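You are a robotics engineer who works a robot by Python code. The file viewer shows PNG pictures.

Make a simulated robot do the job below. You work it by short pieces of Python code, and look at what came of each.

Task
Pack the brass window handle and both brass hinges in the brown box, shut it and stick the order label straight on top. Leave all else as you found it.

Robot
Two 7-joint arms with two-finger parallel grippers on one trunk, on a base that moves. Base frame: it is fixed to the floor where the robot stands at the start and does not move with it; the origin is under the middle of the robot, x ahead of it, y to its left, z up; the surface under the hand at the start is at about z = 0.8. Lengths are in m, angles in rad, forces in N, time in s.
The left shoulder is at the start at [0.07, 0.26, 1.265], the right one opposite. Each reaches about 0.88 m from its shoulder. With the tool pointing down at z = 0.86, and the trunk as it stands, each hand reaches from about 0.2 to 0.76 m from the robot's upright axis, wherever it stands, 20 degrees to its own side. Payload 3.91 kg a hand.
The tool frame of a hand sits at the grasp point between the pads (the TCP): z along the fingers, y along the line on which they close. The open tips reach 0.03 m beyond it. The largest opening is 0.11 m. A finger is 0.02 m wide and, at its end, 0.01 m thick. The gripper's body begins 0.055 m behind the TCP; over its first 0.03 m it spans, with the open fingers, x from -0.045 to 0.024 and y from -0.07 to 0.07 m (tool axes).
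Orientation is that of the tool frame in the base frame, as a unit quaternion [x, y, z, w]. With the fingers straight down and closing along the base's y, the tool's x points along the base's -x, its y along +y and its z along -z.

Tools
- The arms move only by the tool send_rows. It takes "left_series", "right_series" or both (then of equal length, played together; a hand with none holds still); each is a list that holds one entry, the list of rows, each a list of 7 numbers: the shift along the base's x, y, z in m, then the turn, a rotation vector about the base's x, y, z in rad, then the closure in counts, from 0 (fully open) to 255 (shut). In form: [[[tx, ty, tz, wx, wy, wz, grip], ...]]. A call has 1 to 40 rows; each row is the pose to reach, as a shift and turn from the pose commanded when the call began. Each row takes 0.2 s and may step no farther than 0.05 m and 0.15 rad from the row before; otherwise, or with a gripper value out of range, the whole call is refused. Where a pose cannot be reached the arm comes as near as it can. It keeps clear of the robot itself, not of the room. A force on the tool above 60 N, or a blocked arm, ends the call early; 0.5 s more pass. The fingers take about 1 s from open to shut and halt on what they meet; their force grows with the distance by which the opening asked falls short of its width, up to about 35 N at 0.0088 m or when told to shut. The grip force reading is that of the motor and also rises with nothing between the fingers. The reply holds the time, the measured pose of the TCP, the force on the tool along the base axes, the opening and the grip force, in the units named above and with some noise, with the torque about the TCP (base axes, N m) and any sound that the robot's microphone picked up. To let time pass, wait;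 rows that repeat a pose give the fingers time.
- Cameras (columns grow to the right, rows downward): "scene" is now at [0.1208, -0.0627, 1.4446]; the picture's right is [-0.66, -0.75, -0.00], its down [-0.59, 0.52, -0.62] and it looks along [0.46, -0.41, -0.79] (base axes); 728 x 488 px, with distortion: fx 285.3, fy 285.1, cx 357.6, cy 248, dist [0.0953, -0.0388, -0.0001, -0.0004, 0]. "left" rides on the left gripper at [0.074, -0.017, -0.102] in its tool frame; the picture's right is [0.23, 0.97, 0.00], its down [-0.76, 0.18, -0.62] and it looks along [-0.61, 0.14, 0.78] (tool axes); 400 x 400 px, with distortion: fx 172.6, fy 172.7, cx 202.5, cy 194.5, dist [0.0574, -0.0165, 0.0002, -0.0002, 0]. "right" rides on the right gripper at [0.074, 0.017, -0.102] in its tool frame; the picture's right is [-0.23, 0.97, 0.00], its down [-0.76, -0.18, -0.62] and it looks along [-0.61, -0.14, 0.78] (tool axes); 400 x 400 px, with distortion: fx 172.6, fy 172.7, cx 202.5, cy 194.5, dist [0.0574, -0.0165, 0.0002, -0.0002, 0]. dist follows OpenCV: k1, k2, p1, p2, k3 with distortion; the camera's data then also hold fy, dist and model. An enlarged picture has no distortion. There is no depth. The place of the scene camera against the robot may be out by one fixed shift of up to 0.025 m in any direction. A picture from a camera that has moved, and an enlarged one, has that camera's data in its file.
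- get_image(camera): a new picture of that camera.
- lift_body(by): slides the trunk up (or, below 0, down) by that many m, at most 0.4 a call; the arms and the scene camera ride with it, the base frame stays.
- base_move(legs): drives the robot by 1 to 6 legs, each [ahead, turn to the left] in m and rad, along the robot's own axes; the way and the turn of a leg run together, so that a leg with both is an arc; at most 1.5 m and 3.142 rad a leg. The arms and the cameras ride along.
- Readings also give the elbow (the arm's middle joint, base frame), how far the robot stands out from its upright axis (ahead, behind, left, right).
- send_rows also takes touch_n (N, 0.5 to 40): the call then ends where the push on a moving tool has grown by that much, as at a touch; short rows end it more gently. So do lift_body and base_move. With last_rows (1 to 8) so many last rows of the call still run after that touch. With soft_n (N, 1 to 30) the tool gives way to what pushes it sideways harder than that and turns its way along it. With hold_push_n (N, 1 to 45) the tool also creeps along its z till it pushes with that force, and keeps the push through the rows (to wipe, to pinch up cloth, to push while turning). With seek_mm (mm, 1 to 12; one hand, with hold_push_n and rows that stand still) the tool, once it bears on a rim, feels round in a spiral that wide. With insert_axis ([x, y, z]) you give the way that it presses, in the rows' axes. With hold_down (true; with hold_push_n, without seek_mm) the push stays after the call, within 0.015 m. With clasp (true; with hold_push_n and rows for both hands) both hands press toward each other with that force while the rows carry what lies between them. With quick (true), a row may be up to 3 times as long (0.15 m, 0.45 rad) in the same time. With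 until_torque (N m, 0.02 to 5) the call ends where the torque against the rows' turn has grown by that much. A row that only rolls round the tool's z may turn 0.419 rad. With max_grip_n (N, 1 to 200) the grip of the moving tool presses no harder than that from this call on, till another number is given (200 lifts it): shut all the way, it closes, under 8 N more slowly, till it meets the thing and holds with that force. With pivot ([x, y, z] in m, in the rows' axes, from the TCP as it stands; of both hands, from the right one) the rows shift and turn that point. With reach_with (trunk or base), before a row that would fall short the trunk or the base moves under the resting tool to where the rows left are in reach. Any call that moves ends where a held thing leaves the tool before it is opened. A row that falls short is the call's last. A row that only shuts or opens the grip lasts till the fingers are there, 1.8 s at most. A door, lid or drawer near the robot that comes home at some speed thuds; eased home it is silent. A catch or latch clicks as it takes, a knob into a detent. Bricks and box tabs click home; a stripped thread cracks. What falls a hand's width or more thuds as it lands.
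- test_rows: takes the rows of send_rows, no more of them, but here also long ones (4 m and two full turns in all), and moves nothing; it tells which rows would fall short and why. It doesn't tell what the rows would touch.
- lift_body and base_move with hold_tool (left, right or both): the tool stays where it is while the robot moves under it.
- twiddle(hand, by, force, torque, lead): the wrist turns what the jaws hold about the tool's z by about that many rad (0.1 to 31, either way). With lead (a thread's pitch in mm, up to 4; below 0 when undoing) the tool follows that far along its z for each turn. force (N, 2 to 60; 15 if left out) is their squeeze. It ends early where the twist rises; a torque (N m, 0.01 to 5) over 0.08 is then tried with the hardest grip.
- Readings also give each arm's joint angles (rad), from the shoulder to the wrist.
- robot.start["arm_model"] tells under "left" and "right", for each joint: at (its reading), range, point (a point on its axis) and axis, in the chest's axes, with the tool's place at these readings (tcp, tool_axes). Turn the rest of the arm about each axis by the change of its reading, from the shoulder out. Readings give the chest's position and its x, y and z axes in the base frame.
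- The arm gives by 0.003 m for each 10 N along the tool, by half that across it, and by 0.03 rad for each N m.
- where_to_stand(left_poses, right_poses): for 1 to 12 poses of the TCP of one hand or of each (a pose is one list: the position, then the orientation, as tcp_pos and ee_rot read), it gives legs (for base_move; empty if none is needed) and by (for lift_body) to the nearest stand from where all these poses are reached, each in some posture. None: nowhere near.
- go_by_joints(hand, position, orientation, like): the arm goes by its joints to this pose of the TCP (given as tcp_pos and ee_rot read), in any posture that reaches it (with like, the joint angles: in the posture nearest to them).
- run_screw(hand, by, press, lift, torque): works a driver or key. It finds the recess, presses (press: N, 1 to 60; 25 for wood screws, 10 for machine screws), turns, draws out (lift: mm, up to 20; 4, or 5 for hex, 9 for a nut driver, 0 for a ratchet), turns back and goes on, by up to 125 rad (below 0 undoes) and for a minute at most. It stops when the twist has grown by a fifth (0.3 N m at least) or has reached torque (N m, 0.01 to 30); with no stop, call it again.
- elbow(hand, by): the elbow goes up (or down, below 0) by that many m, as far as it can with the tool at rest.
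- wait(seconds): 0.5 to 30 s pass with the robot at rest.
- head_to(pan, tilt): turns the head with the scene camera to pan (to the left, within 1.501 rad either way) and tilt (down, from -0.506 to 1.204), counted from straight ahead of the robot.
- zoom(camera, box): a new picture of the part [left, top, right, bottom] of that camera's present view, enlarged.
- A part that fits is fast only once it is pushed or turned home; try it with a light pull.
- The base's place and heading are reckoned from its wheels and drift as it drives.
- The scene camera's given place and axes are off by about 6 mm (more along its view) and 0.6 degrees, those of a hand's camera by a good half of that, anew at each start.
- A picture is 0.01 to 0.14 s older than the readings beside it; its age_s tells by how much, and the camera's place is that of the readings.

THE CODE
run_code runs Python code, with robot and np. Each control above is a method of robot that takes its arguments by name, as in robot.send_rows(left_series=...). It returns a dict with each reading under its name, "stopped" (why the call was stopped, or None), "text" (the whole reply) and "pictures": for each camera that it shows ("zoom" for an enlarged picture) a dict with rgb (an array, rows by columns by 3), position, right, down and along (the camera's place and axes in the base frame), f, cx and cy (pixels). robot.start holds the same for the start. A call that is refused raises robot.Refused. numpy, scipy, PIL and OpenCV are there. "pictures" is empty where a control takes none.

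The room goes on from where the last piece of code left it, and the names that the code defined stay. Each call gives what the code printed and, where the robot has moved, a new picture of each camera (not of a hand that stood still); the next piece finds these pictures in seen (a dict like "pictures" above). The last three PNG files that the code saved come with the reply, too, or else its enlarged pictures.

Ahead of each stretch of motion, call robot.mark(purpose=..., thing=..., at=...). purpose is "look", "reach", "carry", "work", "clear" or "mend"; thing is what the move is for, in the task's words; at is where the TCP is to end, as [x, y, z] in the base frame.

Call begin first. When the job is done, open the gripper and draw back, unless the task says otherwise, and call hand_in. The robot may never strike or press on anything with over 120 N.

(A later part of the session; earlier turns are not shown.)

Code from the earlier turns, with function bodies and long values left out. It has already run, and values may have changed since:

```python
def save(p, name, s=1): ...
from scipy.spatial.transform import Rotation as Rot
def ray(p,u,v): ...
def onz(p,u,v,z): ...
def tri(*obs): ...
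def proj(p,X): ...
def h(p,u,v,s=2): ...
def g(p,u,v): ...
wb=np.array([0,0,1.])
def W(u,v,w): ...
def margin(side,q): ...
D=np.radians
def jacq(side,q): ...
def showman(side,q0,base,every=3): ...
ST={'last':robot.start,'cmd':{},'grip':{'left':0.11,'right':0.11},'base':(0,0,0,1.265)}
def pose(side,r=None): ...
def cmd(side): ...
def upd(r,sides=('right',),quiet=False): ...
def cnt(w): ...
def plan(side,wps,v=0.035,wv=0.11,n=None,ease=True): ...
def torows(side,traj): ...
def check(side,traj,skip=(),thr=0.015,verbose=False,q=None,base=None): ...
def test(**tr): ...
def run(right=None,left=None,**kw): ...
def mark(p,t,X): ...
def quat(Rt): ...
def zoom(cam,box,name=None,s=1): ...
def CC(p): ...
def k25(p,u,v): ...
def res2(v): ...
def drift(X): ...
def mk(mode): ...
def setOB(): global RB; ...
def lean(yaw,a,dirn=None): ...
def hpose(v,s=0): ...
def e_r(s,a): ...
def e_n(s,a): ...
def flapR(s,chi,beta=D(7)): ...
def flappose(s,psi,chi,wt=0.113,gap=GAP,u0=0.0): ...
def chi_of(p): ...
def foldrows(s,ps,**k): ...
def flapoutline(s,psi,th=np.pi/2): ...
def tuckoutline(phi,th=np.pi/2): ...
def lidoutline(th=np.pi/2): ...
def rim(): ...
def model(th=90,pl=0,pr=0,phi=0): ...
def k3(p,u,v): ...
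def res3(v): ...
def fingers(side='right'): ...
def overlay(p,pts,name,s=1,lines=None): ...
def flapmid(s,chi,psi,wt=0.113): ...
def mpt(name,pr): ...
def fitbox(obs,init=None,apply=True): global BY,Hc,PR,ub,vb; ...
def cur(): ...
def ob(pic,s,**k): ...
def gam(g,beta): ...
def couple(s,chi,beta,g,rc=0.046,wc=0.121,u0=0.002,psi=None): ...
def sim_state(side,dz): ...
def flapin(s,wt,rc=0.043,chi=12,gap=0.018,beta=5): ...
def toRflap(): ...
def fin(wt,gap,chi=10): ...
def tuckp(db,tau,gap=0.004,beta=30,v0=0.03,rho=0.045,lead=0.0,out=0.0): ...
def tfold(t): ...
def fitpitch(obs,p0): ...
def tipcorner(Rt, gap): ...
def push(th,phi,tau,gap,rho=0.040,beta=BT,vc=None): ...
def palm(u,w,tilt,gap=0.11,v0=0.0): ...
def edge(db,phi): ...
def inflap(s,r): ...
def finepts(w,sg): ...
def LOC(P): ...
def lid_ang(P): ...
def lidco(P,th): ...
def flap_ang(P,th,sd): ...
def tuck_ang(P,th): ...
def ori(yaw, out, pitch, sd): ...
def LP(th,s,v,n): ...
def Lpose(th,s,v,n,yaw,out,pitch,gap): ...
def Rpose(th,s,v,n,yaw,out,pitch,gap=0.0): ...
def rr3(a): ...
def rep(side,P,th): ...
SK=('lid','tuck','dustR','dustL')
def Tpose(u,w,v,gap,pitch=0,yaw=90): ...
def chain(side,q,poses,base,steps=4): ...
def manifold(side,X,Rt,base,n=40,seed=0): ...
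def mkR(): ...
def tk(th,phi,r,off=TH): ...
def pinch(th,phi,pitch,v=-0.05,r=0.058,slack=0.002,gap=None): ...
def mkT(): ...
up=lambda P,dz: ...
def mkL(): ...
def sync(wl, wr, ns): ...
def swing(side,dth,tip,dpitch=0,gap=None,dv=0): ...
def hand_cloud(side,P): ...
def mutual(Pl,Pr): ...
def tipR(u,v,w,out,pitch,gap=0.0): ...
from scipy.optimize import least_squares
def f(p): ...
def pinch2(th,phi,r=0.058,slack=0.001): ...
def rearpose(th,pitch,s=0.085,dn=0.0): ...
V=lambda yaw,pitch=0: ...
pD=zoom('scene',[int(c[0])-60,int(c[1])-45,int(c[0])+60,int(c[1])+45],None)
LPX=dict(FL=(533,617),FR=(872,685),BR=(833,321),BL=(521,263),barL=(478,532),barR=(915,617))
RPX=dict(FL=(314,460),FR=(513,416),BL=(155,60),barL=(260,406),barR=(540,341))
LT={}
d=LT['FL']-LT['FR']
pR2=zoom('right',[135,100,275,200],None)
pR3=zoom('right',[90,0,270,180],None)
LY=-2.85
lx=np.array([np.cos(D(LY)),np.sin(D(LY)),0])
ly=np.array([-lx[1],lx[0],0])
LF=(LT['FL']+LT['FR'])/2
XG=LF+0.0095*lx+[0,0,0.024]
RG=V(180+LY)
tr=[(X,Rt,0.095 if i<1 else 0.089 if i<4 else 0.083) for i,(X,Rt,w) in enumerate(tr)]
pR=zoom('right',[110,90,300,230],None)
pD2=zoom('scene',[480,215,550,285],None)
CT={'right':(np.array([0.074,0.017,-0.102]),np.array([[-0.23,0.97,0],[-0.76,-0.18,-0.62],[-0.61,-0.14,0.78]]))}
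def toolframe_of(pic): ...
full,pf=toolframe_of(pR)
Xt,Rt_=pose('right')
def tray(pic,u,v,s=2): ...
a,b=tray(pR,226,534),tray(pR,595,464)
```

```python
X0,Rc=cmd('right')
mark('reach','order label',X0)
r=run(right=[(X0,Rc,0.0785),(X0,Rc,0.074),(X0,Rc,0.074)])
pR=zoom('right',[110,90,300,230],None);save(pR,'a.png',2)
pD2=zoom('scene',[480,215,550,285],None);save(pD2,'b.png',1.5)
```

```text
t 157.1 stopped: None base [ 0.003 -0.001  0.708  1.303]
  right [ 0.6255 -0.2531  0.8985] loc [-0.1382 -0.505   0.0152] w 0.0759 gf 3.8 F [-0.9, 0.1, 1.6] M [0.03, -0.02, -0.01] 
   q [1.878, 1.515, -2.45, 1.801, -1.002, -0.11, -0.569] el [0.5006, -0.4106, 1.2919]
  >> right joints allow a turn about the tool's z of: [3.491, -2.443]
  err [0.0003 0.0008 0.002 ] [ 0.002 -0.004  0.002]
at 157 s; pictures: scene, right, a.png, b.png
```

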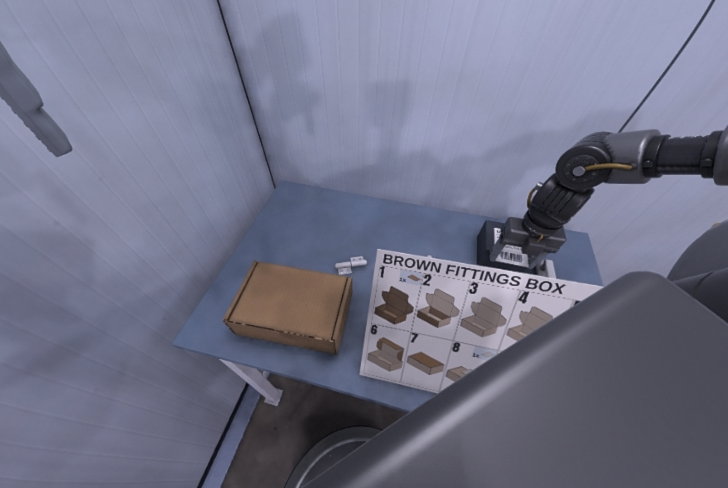

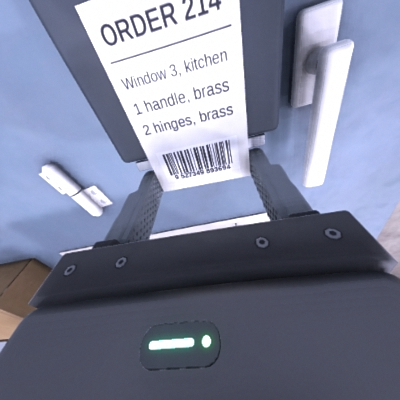

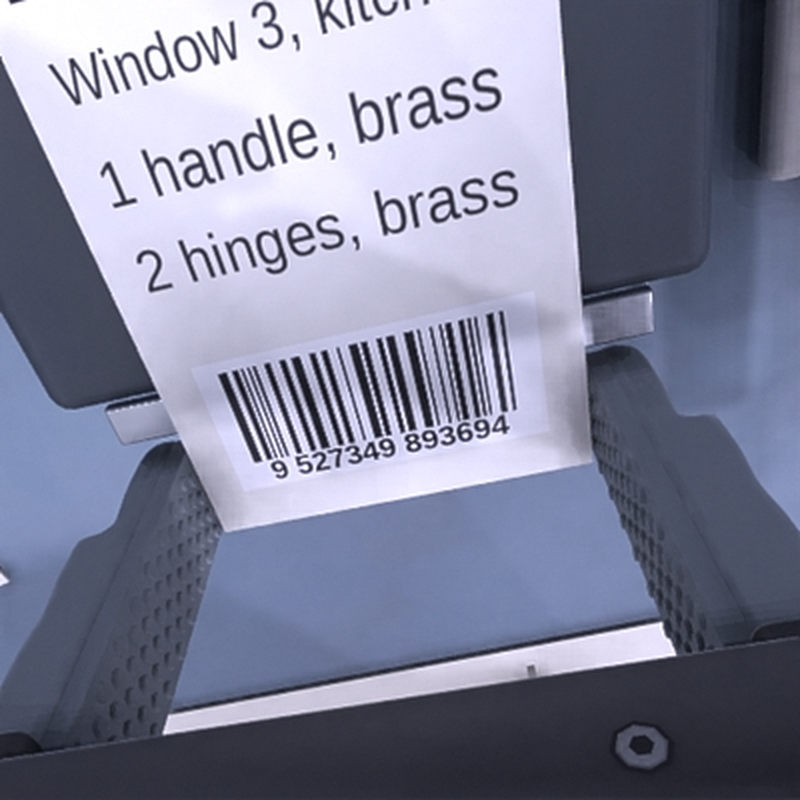

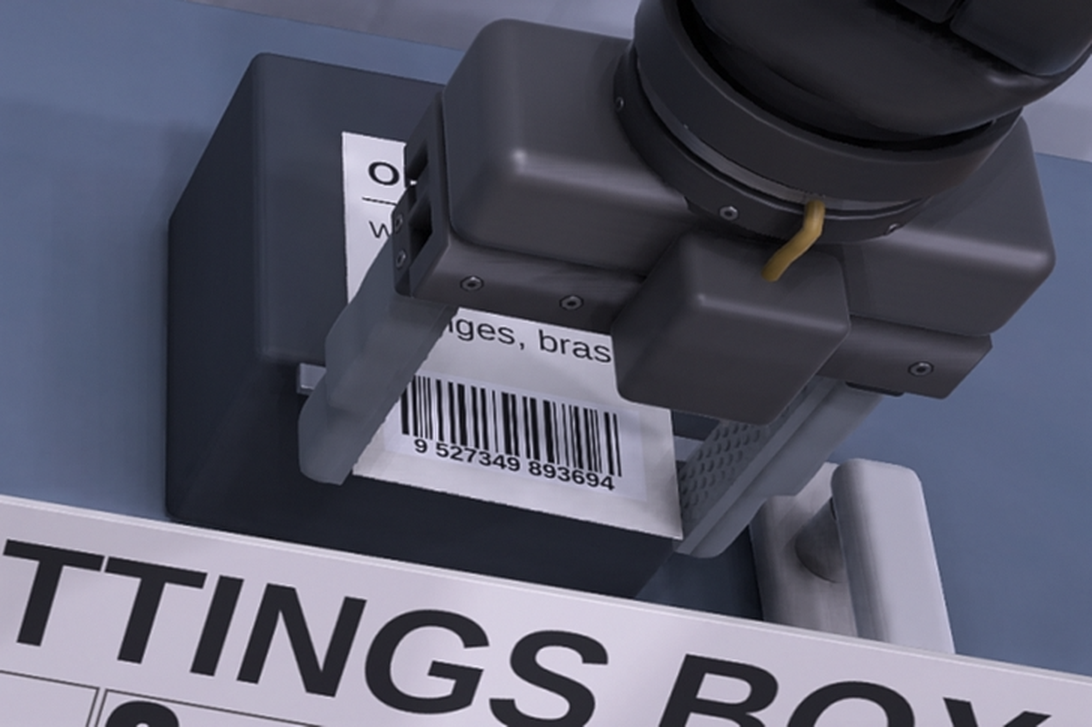

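```python
X0,Rc=cmd('right');GL=0.0705
PB=LF+0.114*lx
def peel(al,slack):
    Q=Rot.from_rotvec(-ly*-D(al)).as_matrix();return PB+Q@(X0-PB+slack*lx),Q@Rc,GL
print([(p[0]-X0).round(4) for p in(peel(3,0.0003),peel(8,0.001))],peel(8,0)[1][:,2])
tr=[(X0,Rc,GL),peel(2,0.0002),peel(5,0.0006),peel(8,0.001)]
check('right',tr,SK,0.02);test(right=tr)
mark('work','order label',tr[-1][0])
r=run(right=tr,touch_n=6)
pR=zoom('right',[60,0,340,280],None);save(pR,'a.png',2)
pD2=zoom('scene',[470,205,560,285],None);save(pD2,'b.png',1.5)
```

```text
[array([ 0.0017, -0.0001,  0.0054]), array([ 0.0053, -0.0003,  0.0142])] [-0.139   0.0069 -0.9903]
check right 4 rows; margin 0.11 err 0.000 q [ 1.88  1.45 -2.45  1.69 -1.09  0.09 -0.6 ] el [ 0.52 -0.39  1.3 ] {'fing/disp': 0.002}
every row is in reach
t 158.7 stopped: stopped in row 4 (right hand): the force on the tool changed by as much as was asked; the commanded pose now lies on the row's line, as far along as the tool got base [ 0.003 -0.001  0.708  1.303]
  right [ 0.6269 -0.2527  0.9079] loc [-0.1396 -0.5046  0.0246] w 0.0722 gf 7.5 F [0.1, -2.3, 5.9] M [-0.05, 0.08, -0.02] 
   q [1.892, 1.508, -2.429, 1.765, -1.054, -0.035, -0.586] el [0.5049, -0.4066, 1.295]
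  >> right joints allow a turn about the tool's z of: [3.491, -2.269]
  >> stopped in row 4 (right hand): the force on the tool changed by as much as was asked; the commanded pose now lies on the row's line, as far along as the tool got
  err [-0.0036  0.0014 -0.0028] [ 0.006 -0.096  0.001]
at 159 s; pictures: scene, right, a.png, b.png
```

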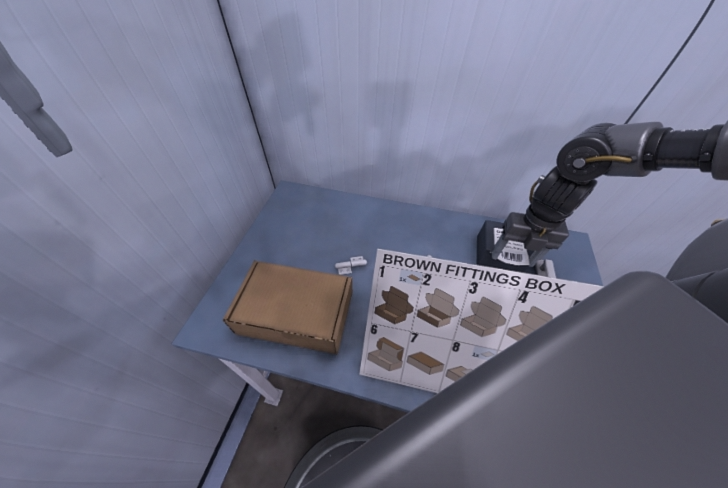

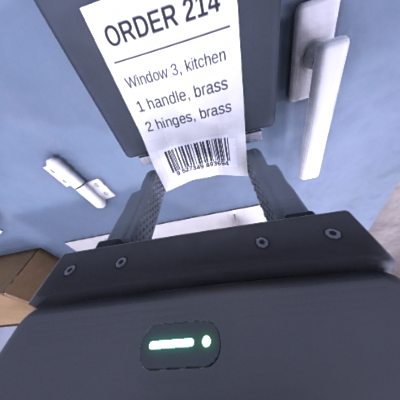

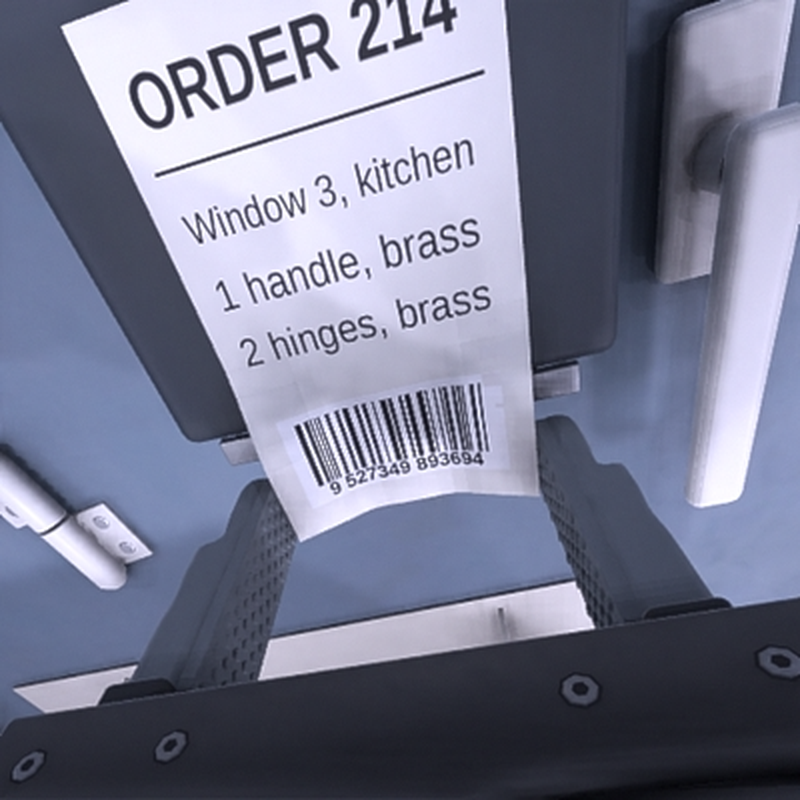

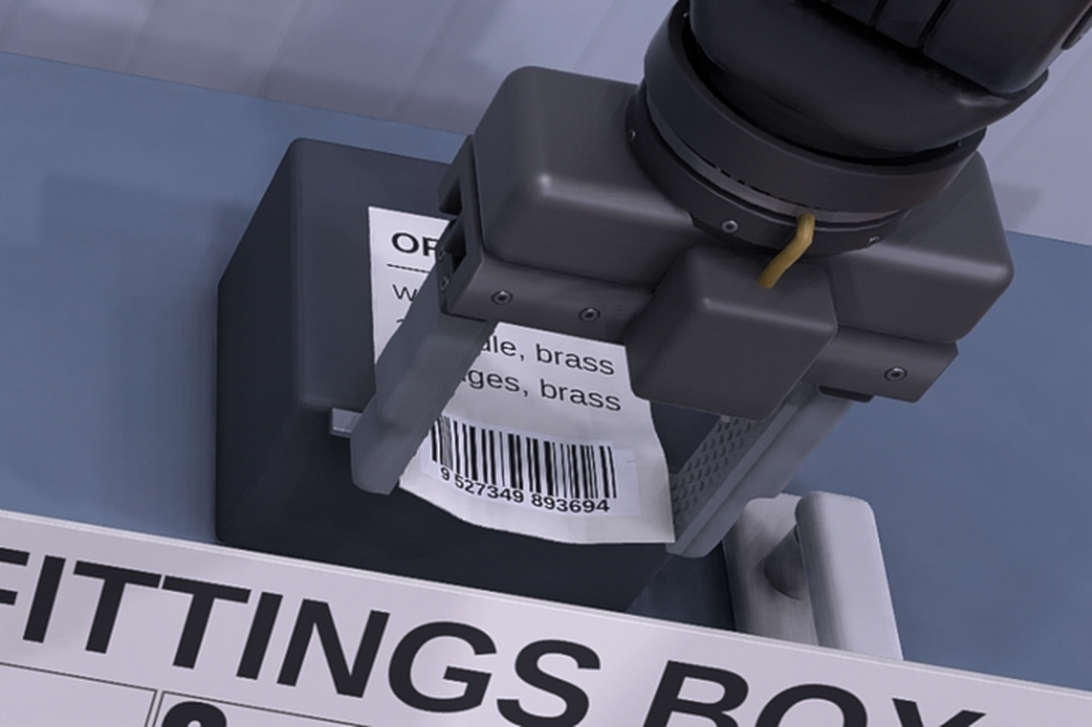

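```python
r=upd(robot.wait(seconds=0.5))
pR=zoom('right',[125,100,285,210],None);save(pR,'a.png',2)
pD2=zoom('scene',[485,225,540,280],None);save(pD2,'b.png',1.5)
pL=dict(robot.get_image(camera='left')['pictures']['left']);print(proj(pL,np.array([LF])))
```

```text
t 159.2 stopped: None base [ 0.003 -0.001  0.708  1.303]
  right [ 0.6269 -0.2527  0.9078] loc [-0.1396 -0.5046  0.0245] w 0.0722 gf 8.2 F [-0.6, -1.1, 6.2] M [-0.06, 0.02, -0.05] 
   q [1.892, 1.508, -2.429, 1.765, -1.054, -0.035, -0.586] el [0.5049, -0.4066, 1.295]
[[4.9929 0.3566]]
at 159 s; pictures: scene, a.png, b.png
```

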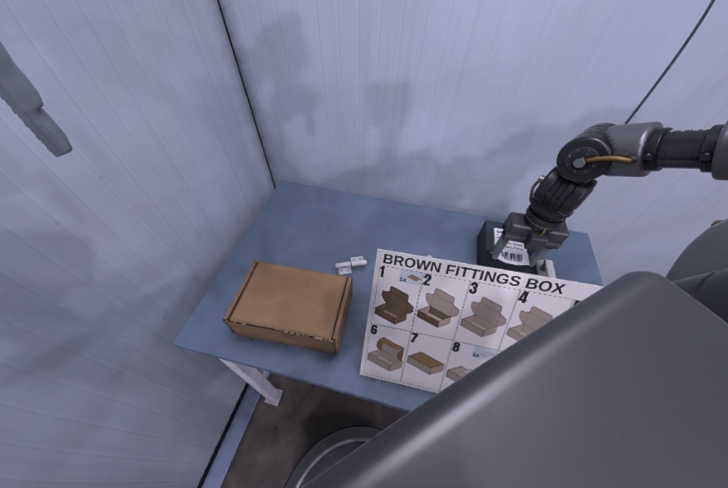

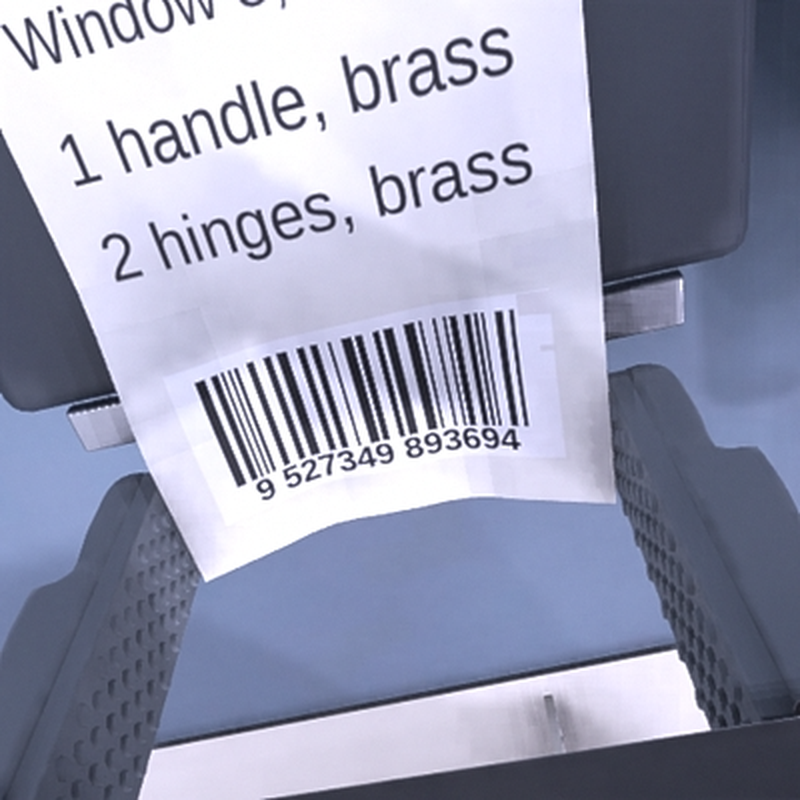

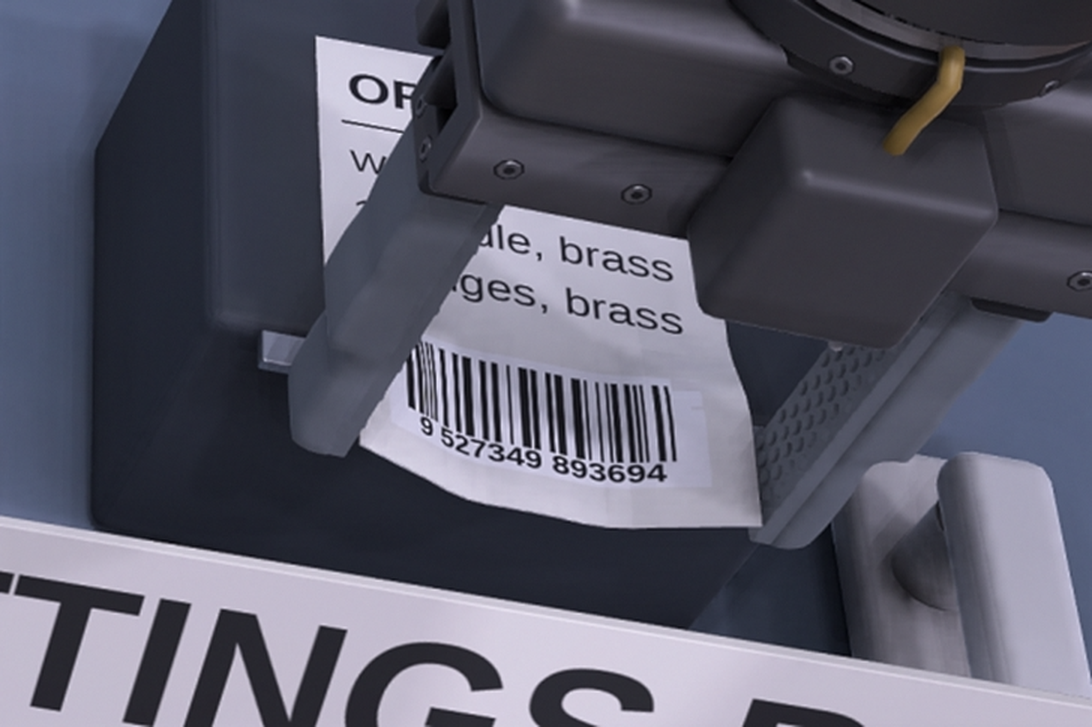

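```python
ST['grip']['right']=GL;X0,Rc=cmd('right')
def peel(al,slack,extra=0):
    Q=Rot.from_rotvec(ly*D(al)).as_matrix();Q2=Rot.from_rotvec(ly*D(al+extra)).as_matrix()
    tip=np.array([0,0,0.0245]);P=X0+Rc@tip
    return PB+Q@(P-PB+slack*lx)-Q2@Rc@tip,Q2@Rc,GL
tr=[peel(1.5,0.0002,0.3),peel(3.5,0.0004,0.6),peel(5.5,0.0006,1),peel(7,0.0008,1)]
check('right',tr,SK,0.02)
mark('work','order label',tr[-1][0])
r=run(right=tr,touch_n=14)
pR=zoom('right',[60,0,340,280],None);save(pR,'a.png',2)
pD2=zoom('scene',[470,205,560,285],None);save(pD2,'b.png',1.5)
```

```text
check right 4 rows; margin 0.14 err 0.000 q [ 1.89  1.43 -2.43  1.65 -1.13  0.16 -0.63] el [ 0.52 -0.39  1.3 ] {'fing/disp': 0.002}
t 160.4 stopped: stopped in row 4 (right hand): the held thing left the tool; the commanded pose is now the measured one base [ 0.003 -0.001  0.708  1.301]
  right [ 0.6282 -0.2514  0.9121] loc [-0.1409 -0.5033  0.0288] w 0.0701 gf 0.8 F [0.2, 0.2, 0.7] M [0.03, -0.04, 0.0] 
   q [1.843, 1.48, -2.365, 1.707, -1.101, 0.054, -0.609] el [0.5088, -0.3975, 1.2961]
  >> right joints allow a turn about the tool's z of: [3.491, -2.269]
  >> stopped in row 4 (right hand): the held thing left the tool; the commanded pose is now the measured one
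  err [-0.005   0.0016 -0.0078] [-0.003 -0.073  0.   ]
at 160 s; pictures: scene, right, a.png, b.png
```

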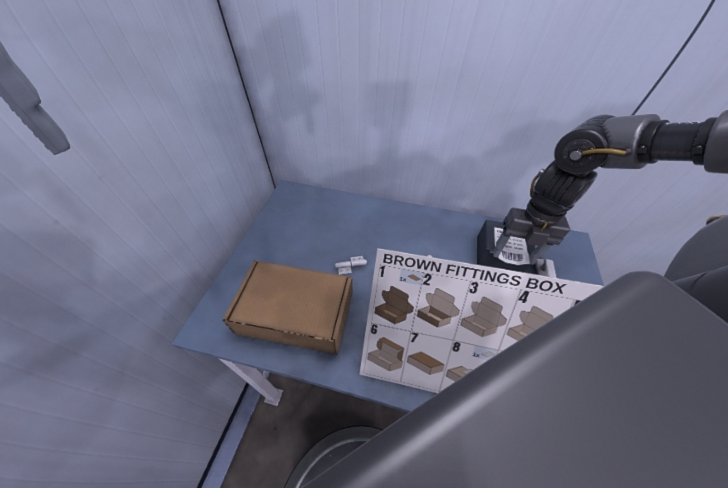

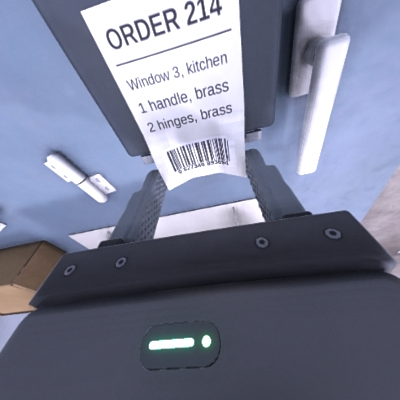

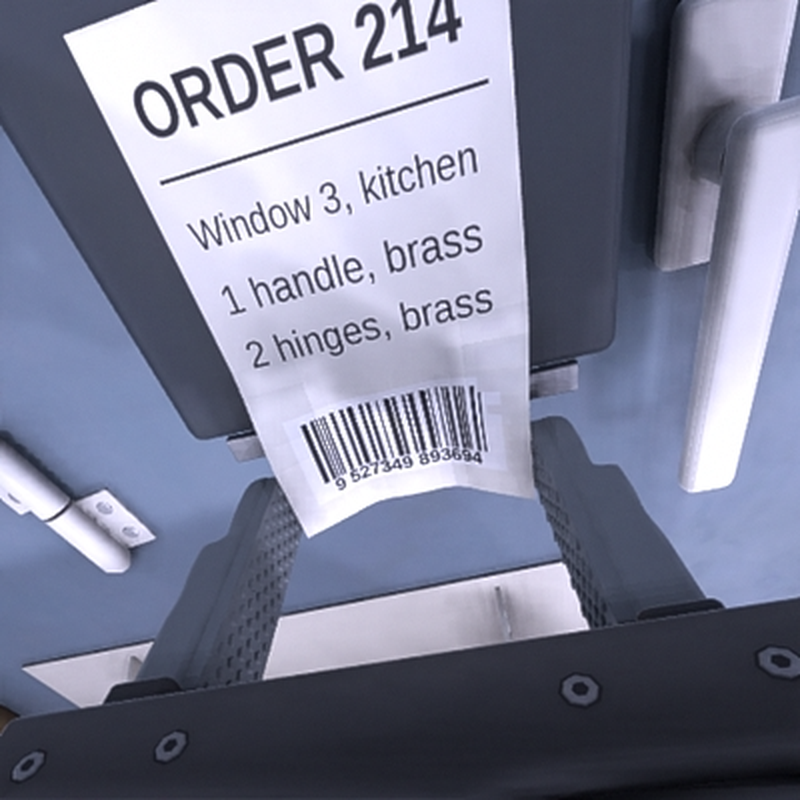

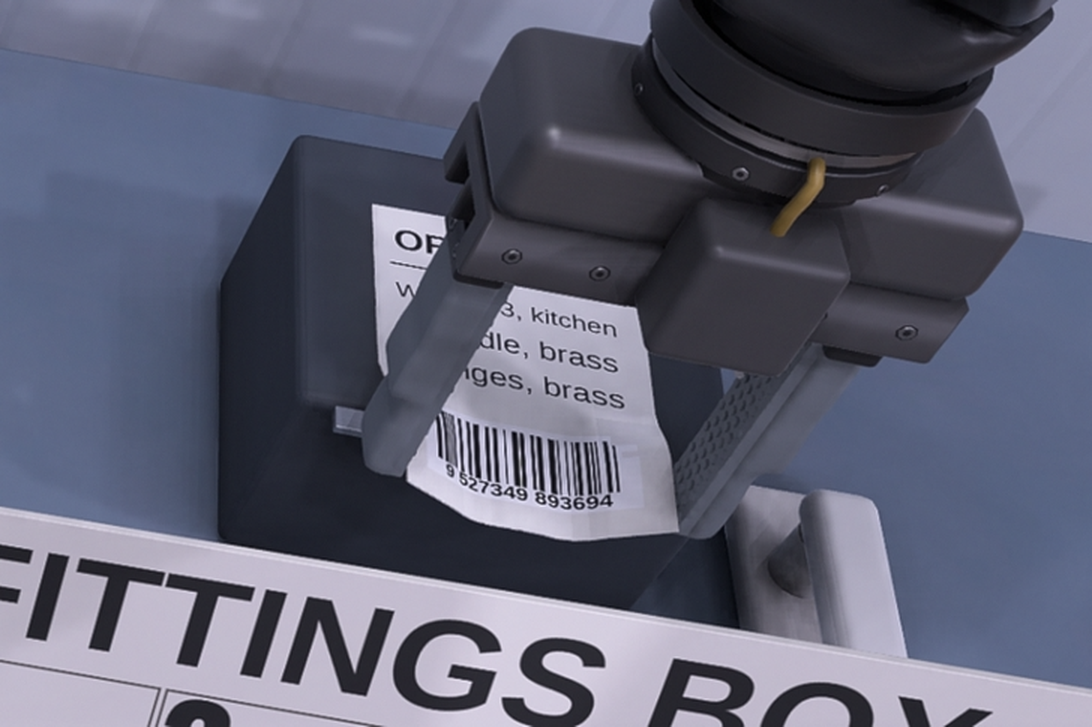

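```python
RL=0.0228
def Rsc(beta): return Rot.from_rotvec(-ly*D(beta)).as_matrix()@V(270+LY)
def scoop(xi,z,beta,gap):
    # xi,z: tip of the near pad, from the label's front edge
    Rt=Rsc(beta);return LF+xi*lx+z*wb-Rt@np.array([0,-gap/2,0.03]),Rt,gap
def onpad(al,d,beta,gap,off=0.0):
    a,b=D(al),D(beta);e=np.array([RL-RL*np.cos(a),RL*np.sin(a)])
    p=e+d*np.array([np.sin(b),-np.cos(b)])-off*np.array([np.cos(b),np.sin(b)]);return scoop(p[0],p[1],beta,gap)
ST['grip']['right']=GL;X0,Rc=cmd('right')
B=25
wr=[(X0+[0,0,0.004],Rc,0.088),(X0+[0.004,0,0.04],V(200,3),0.11),onpad(0,-0.018,B,0.11,0.006)]
tr=plan('right',wr,v=0.02,wv=0.13)
q=check('right',tr,SK,0.05,True)
S2=[onpad(0,0.032,B,0.11,0.002),onpad(25,0.022,B,0.11),onpad(65,0.019,B,0.11),onpad(65,0.019,B,0.0)]
Pf=S2[-1];S2+=[(Pf[0]+0.053*lx+0.083*wb,Pf[1],0),(np.array([0.62,0.0,1.06]),V(270,25),0),(W(0.06,0,0.15),V(270,35),0),(W(0.15,0,0.04),V(270,35),0),(W(0.15,0,0.035),V(270,50),0)]
for a in chain('right',q,S2,ST['base'],5): print('   ',a[0].round(2),'m %.2f e %.3f'%(margin('right',a[0]),a[1]),a[2][3].round(2),{k:v for k,v in a[3].items() if v<0.05})
test(right=tr)
```

```text
[ 0.628 -0.251  0.914] [ 1.85  1.49 -2.36  1.73 -1.11  0.04 -0.6 ] 0.0 {'fing/disp': 0.005, 'fing/whandle': 0.049}
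   [ 0.628 -0.251  0.92 ] [ 1.87  1.5  -2.35  1.74 -1.14  0.04 -0.61] 0.0 {'fing/disp': 0.01}
   [ 0.629 -0.251  0.932] [ 1.9   1.53 -2.32  1.78 -1.19 -0.01 -0.67] 0.0 {'fing/disp': 0.021}
   [ 0.631 -0.251  0.944] [ 1.94  1.57 -2.29  1.84 -1.24 -0.08 -0.79] 0.0 {'fing/disp': 0.035}
   [ 0.632 -0.251  0.952] [ 1.96  1.6  -2.27  1.88 -1.26 -0.14 -0.91] 0.0 {'fing/disp': 0.043}
   [ 0.633 -0.251  0.952] [ 1.96  1.62 -2.26  1.91 -1.25 -0.18 -1.01] 0.0 {'fing/disp': 0.044}
   [ 0.634 -0.251  0.952] [ 1.96  1.63 -2.26  1.93 -1.24 -0.22 -1.11] 0.0 {'fing/disp': 0.045}
   [ 0.634 -0.252  0.952] [ 1.96  1.65 -2.26  1.95 -1.23 -0.26 -1.22] 0.0 {'fing/disp': 0.047}
   [ 0.635 -0.252  0.951] [ 1.96  1.66 -2.26  1.97 -1.21 -0.3  -1.32] 0.0 {'fing/disp': 0.047}
   [ 0.636 -0.252  0.951] [ 1.95  1.67 -2.26  2.   -1.19 -0.35 -1.43] 0.0 {'fing/disp': 0.047}
   [ 0.637 -0.252  0.95 ] [ 1.94  1.68 -2.26  2.02 -1.17 -0.39 -1.53] 0.0 {'fing/disp': 0.046}
   [ 0.638 -0.253  0.948] [ 1.94  1.69 -2.27  2.03 -1.15 -0.44 -1.65] 0.0 {'fing/disp': 0.045}
   [ 0.638 -0.253  0.946] [ 1.93  1.7  -2.28  2.05 -1.11 -0.49 -1.76] 0.0 {'fing/disp': 0.043}
   [ 0.639 -0.254  0.944] [ 1.92  1.71 -2.29  2.07 -1.07 -0.54 -1.89] 0.0 {'fing/disp': 0.041}
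   [ 0.639 -0.254  0.941] [ 1.91  1.72 -2.31  2.08 -1.03 -0.58 -2.02] 0.0 {'fing/disp': 0.039}
   [ 0.64  -0.254  0.938] [ 1.9   1.73 -2.32  2.09 -0.99 -0.62 -2.11] 0.0 {'fing/disp': 0.037}
   [ 0.64  -0.255  0.937] [ 1.9   1.73 -2.33  2.09 -0.96 -0.63 -2.16] 0.0 {'fing/disp': 0.036}
check right 17 rows; margin 0.20 err 0.000 q [ 1.9   1.73 -2.33  2.09 -0.96 -0.63 -2.16] el [ 0.45 -0.46  1.27] {'fing/disp': 0.005, 'fing/whandle': 0.049}
    [ 1.82  1.6  -2.49  1.93 -0.67 -0.59 -2.24] m 0.08 e 0.000 [ 0.48 -0.43  1.28] {'fing/table': 0.038, 'fing/disp': 0.01}
    [ 1.86  1.65 -2.42  1.97 -0.79 -0.59 -2.23] m 0.14 e 0.000 [ 0.47 -0.44  1.28] {'fing/disp': 0.011}
    [ 1.89  1.66 -2.38  1.96 -0.86 -0.56 -2.23] m 0.19 e 0.000 [ 0.47 -0.44  1.28] {'fing/disp': 0.001}
    [ 1.84  1.69 -2.46  2.08 -0.76 -0.69 -2.2 ] m 0.10 e 0.000 [ 0.46 -0.45  1.27] {'fing/disp': -0.001, 'wrist/sheet': 0.04}
    [ 1.96  1.72 -2.16  2.02 -1.18 -0.51 -2.15] m 0.29 e 0.000 [ 0.45 -0.45  1.27] {}
    [ 1.95  0.88 -2.11  2.24 -1.43 -0.35 -1.1 ] m 0.03 e 0.000 [ 0.59 -0.2   1.38] {}
    [ 1.89 -0.21 -2.14  1.92 -1.45 -0.13 -0.36] m 0.02 e 0.000 [0.43 0.15 1.4 ] {}
    [ 1.61 -0.38 -2.23  1.79 -1.45 -0.26 -0.21] m 0.02 e 0.020 [0.38 0.19 1.3 ] {}
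    [ 1.61 -0.38 -2.33  1.78 -1.45 -0.33 -0.2 ] m 0.02 e 0.082 [0.38 0.19 1.29] {}
every row is in reach
at 160 s; pictures: scene
```

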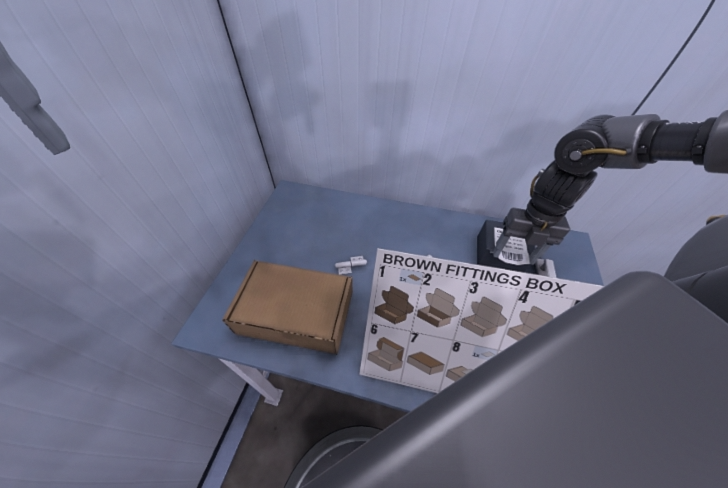

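```python
mark('mend','order label',wr[-1][0])
r=run(right=tr)
pR=zoom('right',[20,20,380,300],None);overlay(CC(pR),list(LT.values()),'a.png',2,fingers('right'))
pD2=zoom('scene',[470,205,560,285],None);overlay(CC(pD2),list(LT.values()),'b.png',1.5,fingers('right'))
```

```text
t 164.1 stopped: None base [ 0.003 -0.001  0.708  1.301]
  right [ 0.6409 -0.2561  0.9365] loc [-0.1535 -0.5081  0.0532] w 0.1101 gf 0.0 F [0.4, -0.1, 0.0] M [-0.02, -0.01, 0.01] 
   q [1.646, 1.7, -2.135, 2.075, -0.897, -0.618, -2.159] el [0.4529, -0.4548, 1.2874]
  >> right joints allow a turn about the tool's z of: [5.061, -0.698]
  err [ 0.0011 -0.0015 -0.0002] [-0.004  0.     0.001]
at 164 s; pictures: scene, right, a.png, b.png
```

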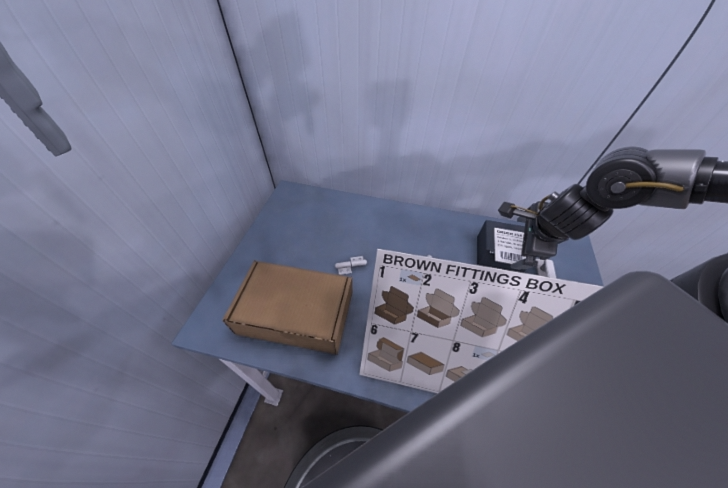

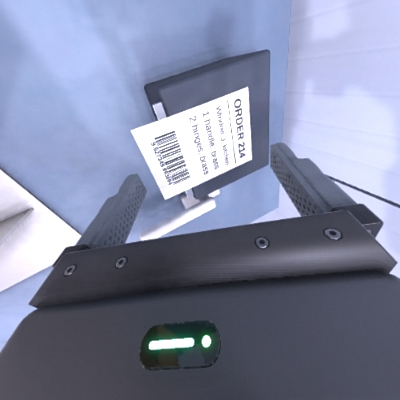

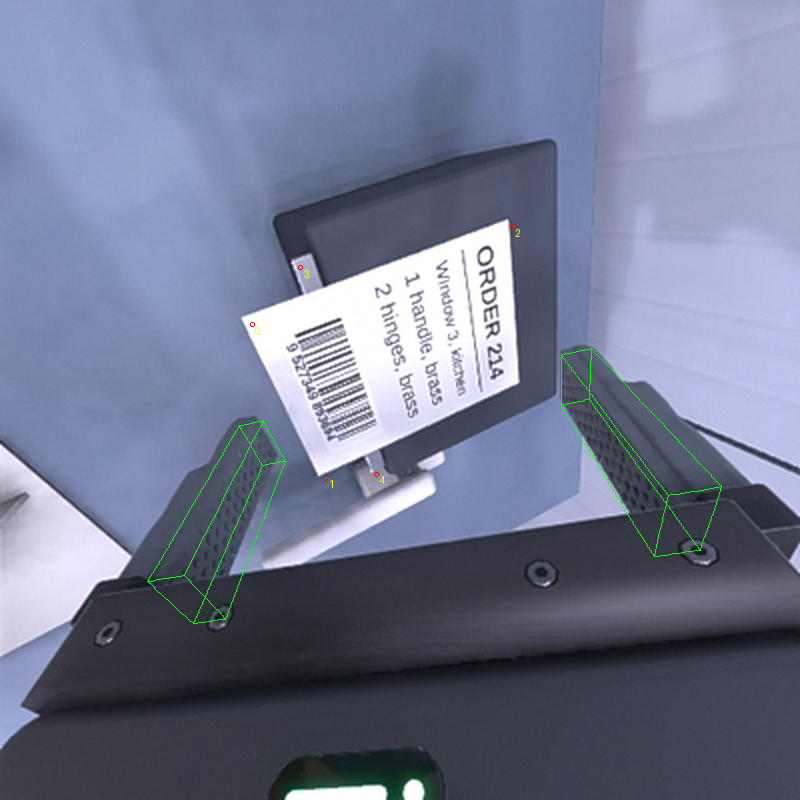

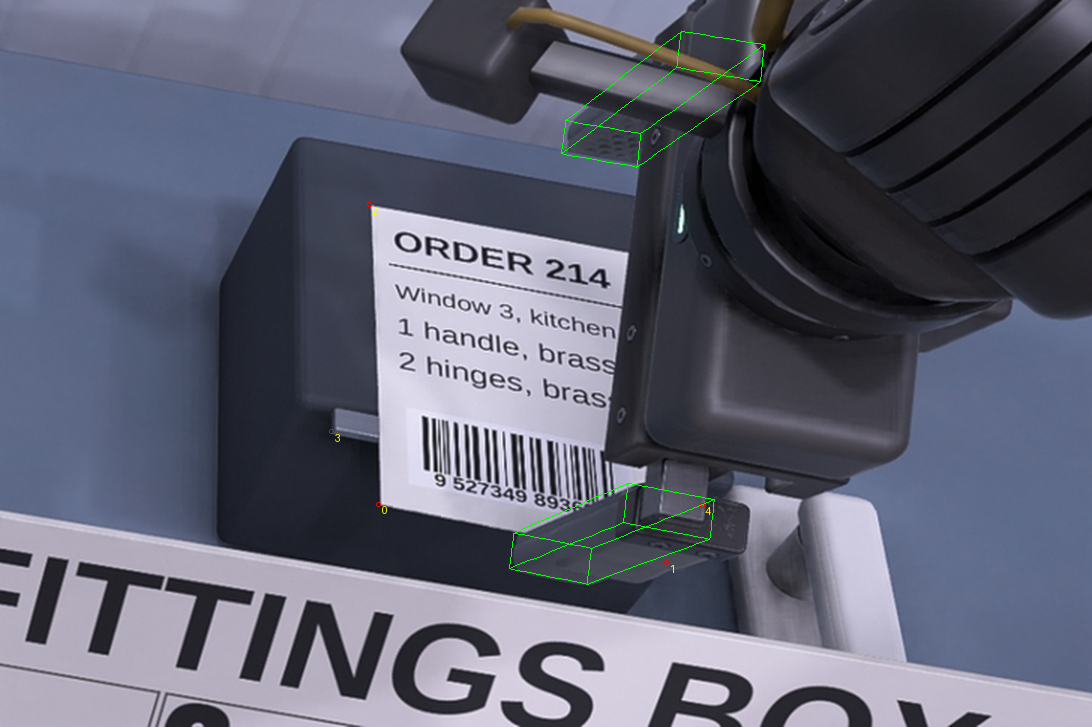

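```python
pR3=zoom('right',[110,70,280,220],None);save(pR3,'a.png',2)
P4=dict(FL=(241,317),FR=(320,477),BR=(520,384),BL=(509,219))
for k,s_ in(('FL',(381,506)),('BL',(373,207))):
    X,e=tri(h(CC(pR),*P4[k]),g(CC(pD2),*s_));print(k,X.round(4),e,(X-LT[k]).round(4))
def fitlabel(pic,P4,s=2):
    def f(p):
        ex=np.array([np.cos(p[3]),np.sin(p[3]),0]);ey=np.array([-ex[1],ex[0],0]);o=[]
        for k,(a,b) in dict(FL=(0,1),FR=(0,-1),BR=(1,-1),BL=(1,1)).items():
            if k in P4:
                oo,d=ray(*h(CC(pic),*P4[k],s));o+=list(np.cross(p[:3]+a*0.1143*ex+b*0.0381*ey-oo,d))
        return o
    s_=least_squares(f,np.r_[LF,D(LY)]);return s_.x[:3],np.degrees(s_.x[3]),np.abs(s_.fun).max()
Xf,yf,e=fitlabel(pR,P4);print(Xf,yf,e,'vs',LF)
Xt,Rt_=pose('right');print('edge in tool',Rt_.T@(Xf-Xt),Rt_.T@(LF-Xt),Rt_.T@(pR['position']-Xt))
```

```text
FL [ 0.615  -0.2125  0.8753] [0.0018, 0.0018] [-0.0027  0.0026  0.0031]
BL [ 0.7227 -0.2161  0.8834] [0.0017, 0.0017] [-0.0093  0.0045  0.0099]
[ 0.6135 -0.2488  0.8755] -3.1062037784482595 0.000381619246215395 vs [ 0.6157 -0.2534  0.8725]
edge in tool [ 0.0062 -0.0508  0.0435] [ 0.0017 -0.05    0.0473] [ 0.0745  0.0162 -0.1025]
at 164 s; pictures: a.png
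```

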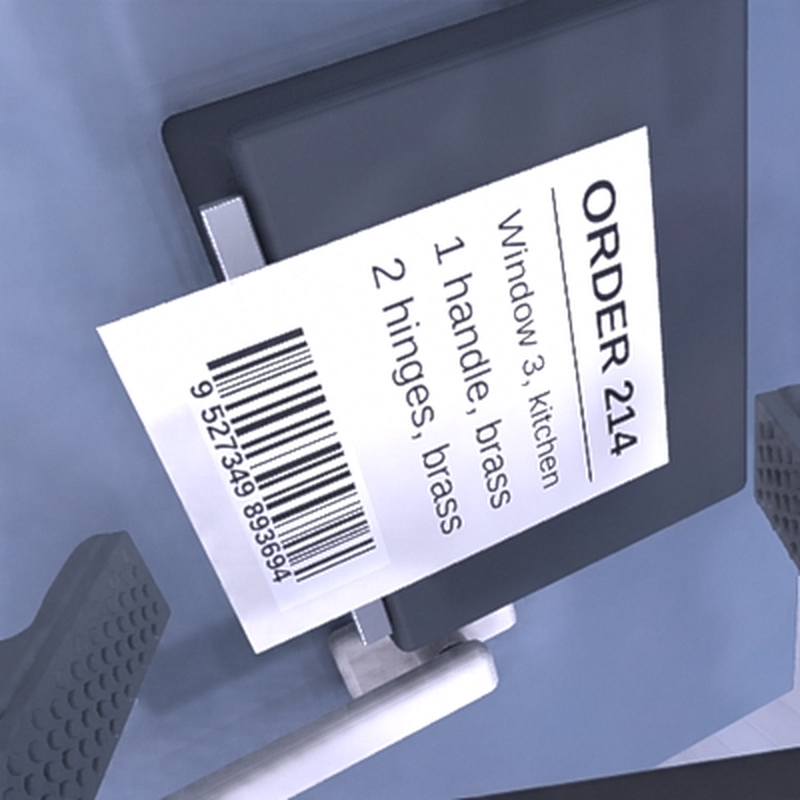

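```python
LF=np.array([0.6150,-0.2515,0.8740])
wr=[onpad(0,0.006,B,0.11,0.004),onpad(0,0.032,B,0.11,0.002)]
tr=plan('right',wr,v=0.013)
check('right',tr,SK,0.05);test(right=tr)
mark('reach','order label',wr[-1][0])
r=run(right=tr,touch_n=4)
pR=zoom('right',[40,40,360,300],None);overlay(CC(pR),[LF+0.0381*ly,LF-0.0381*ly],'a.png',2,fingers('right'))
pD2=zoom('scene',[470,205,560,285],None);overlay(CC(pD2),[LF+0.0381*ly,LF-0.0381*ly],'b.png',1.5,fingers('right'))
```

```text
check right 6 rows; margin 0.32 err 0.000 q [ 1.57  1.6  -2.25  1.94 -0.67 -0.59 -2.22] el [ 0.48 -0.43  1.28] {'fing/disp': 0.011, 'fing/table': 0.04}
every row is in reach
t 166.4 stopped: None base [ 0.003 -0.001  0.708  1.301]
  right [ 0.6643 -0.2551  0.8935] loc [-0.177  -0.5072  0.0102] w 0.1101 gf 0.0 F [0.4, -0.1, 1.1] M [0.0, 0.02, 0.0] 
   q [1.552, 1.588, -2.232, 1.925, -0.658, -0.583, -2.224] el [0.486, -0.4285, 1.2832]
  >> right joints allow a turn about the tool's z of: [5.236, -0.698]
  err [ 0.0005 -0.0012 -0.0011] [-0.004  0.001 -0.003]
at 166 s; pictures: scene, right, a.png, b.png
```

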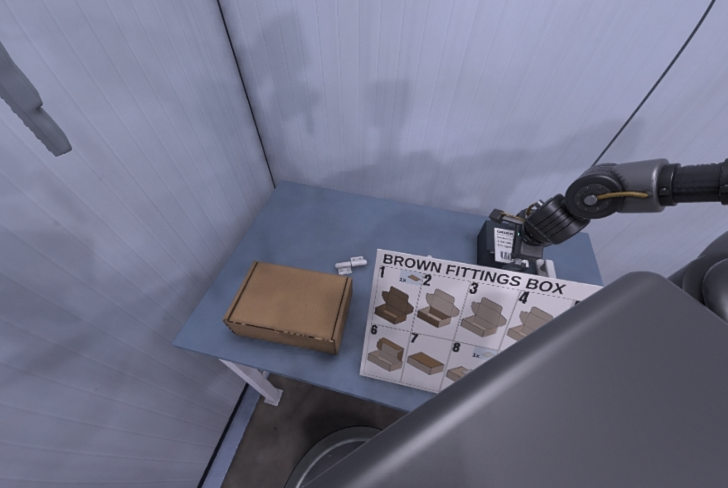

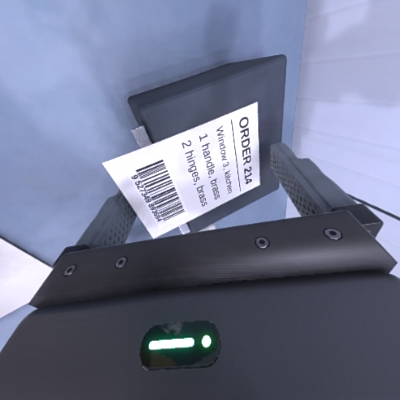

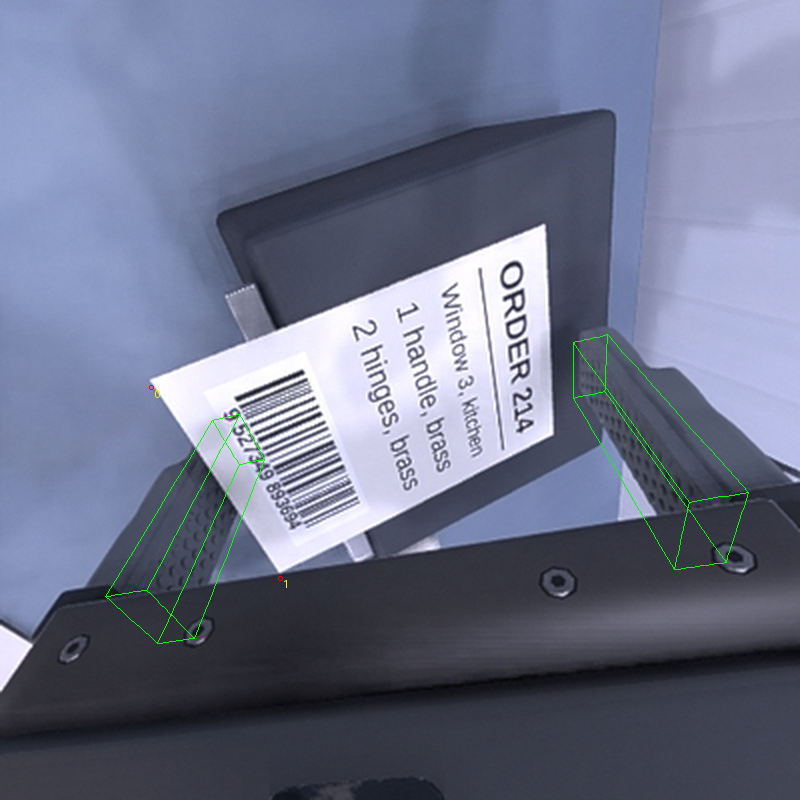

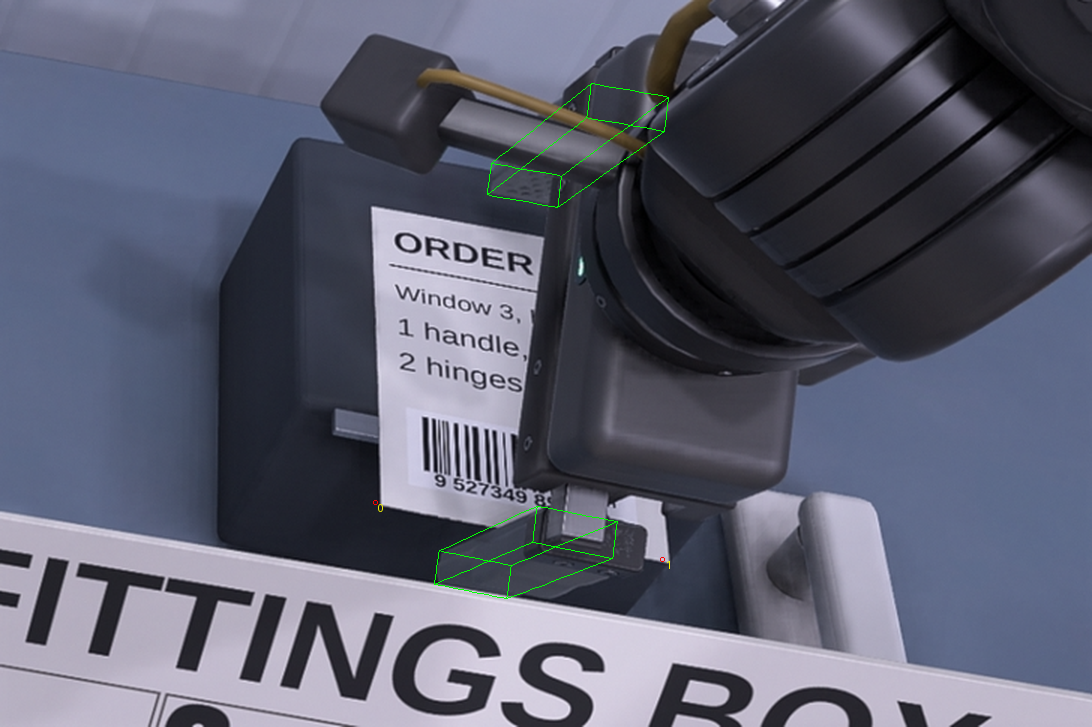

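```python
Xf,yf,e=fitlabel(pR,dict(FL=(149,376),FR=(281,573),BR=(554,435),BL=(545,223)));Xt,Rt_=pose('right')
et=Rt_.T@(Xf-Xt);print(Xf,yf,e,'edge in tool',et,'gap',et[1]+0.055,'d',0.03-et[2])
wr=[onpad(12,0.027,B,0.11),onpad(27,0.022,B,0.11),onpad(45,0.019,B,0.11),onpad(60,0.0175,B,0.11)]
print([(w_[0]-cmd('right')[0]).round(4) for w_ in wr])
tr=plan('right',wr,v=0.006)
check('right',tr,SK,0.02)
mark('work','order label',wr[-1][0])
r=run(right=tr,touch_n=3.5)
pR=zoom('right',[70,90,250,270],None);overlay(CC(pR),None,'a.png',2,fingers('right'))
pD2=zoom('scene',[470,205,560,285],None);save(pD2,'b.png',1.5)
```

```text
[ 0.6161 -0.2489  0.8746] -3.1981687845835225 0.0004618095024812585 edge in tool [ 0.0037 -0.0519 -0.0033] gap 0.003114107451851221 d 0.0333246184774302
[array([ 0.0002, -0.    ,  0.0101]), array([ 0.0001, -0.    ,  0.0203]), array([ 0.003 , -0.0001,  0.0287]), array([ 0.0071, -0.0004,  0.0337])]
check right 8 rows; margin 0.34 err 0.000 q [ 1.62  1.65 -2.14  1.97 -0.84 -0.56 -2.2 ] el [ 0.47 -0.44  1.28] {'fing/disp': 0.004}
t 168.6 stopped: None base [ 0.003 -0.001  0.708  1.301]
  right [ 0.6717 -0.256   0.9276] loc [-0.1843 -0.5081  0.0443] w 0.1101 gf 0.0 F [-0.2, 0.4, 0.6] M [-0.01, 0.0, 0.01] 
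   q [1.607, 1.641, -2.124, 1.958, -0.831, -0.557, -2.206] el [0.469, -0.4414, 1.2885]
  >> right joints allow a turn about the tool's z of: [5.236, -0.698]
  err [ 0.0008 -0.0017 -0.0007] [-0.001  0.001 -0.003]
at 169 s; pictures: scene, right, a.png, b.png
```

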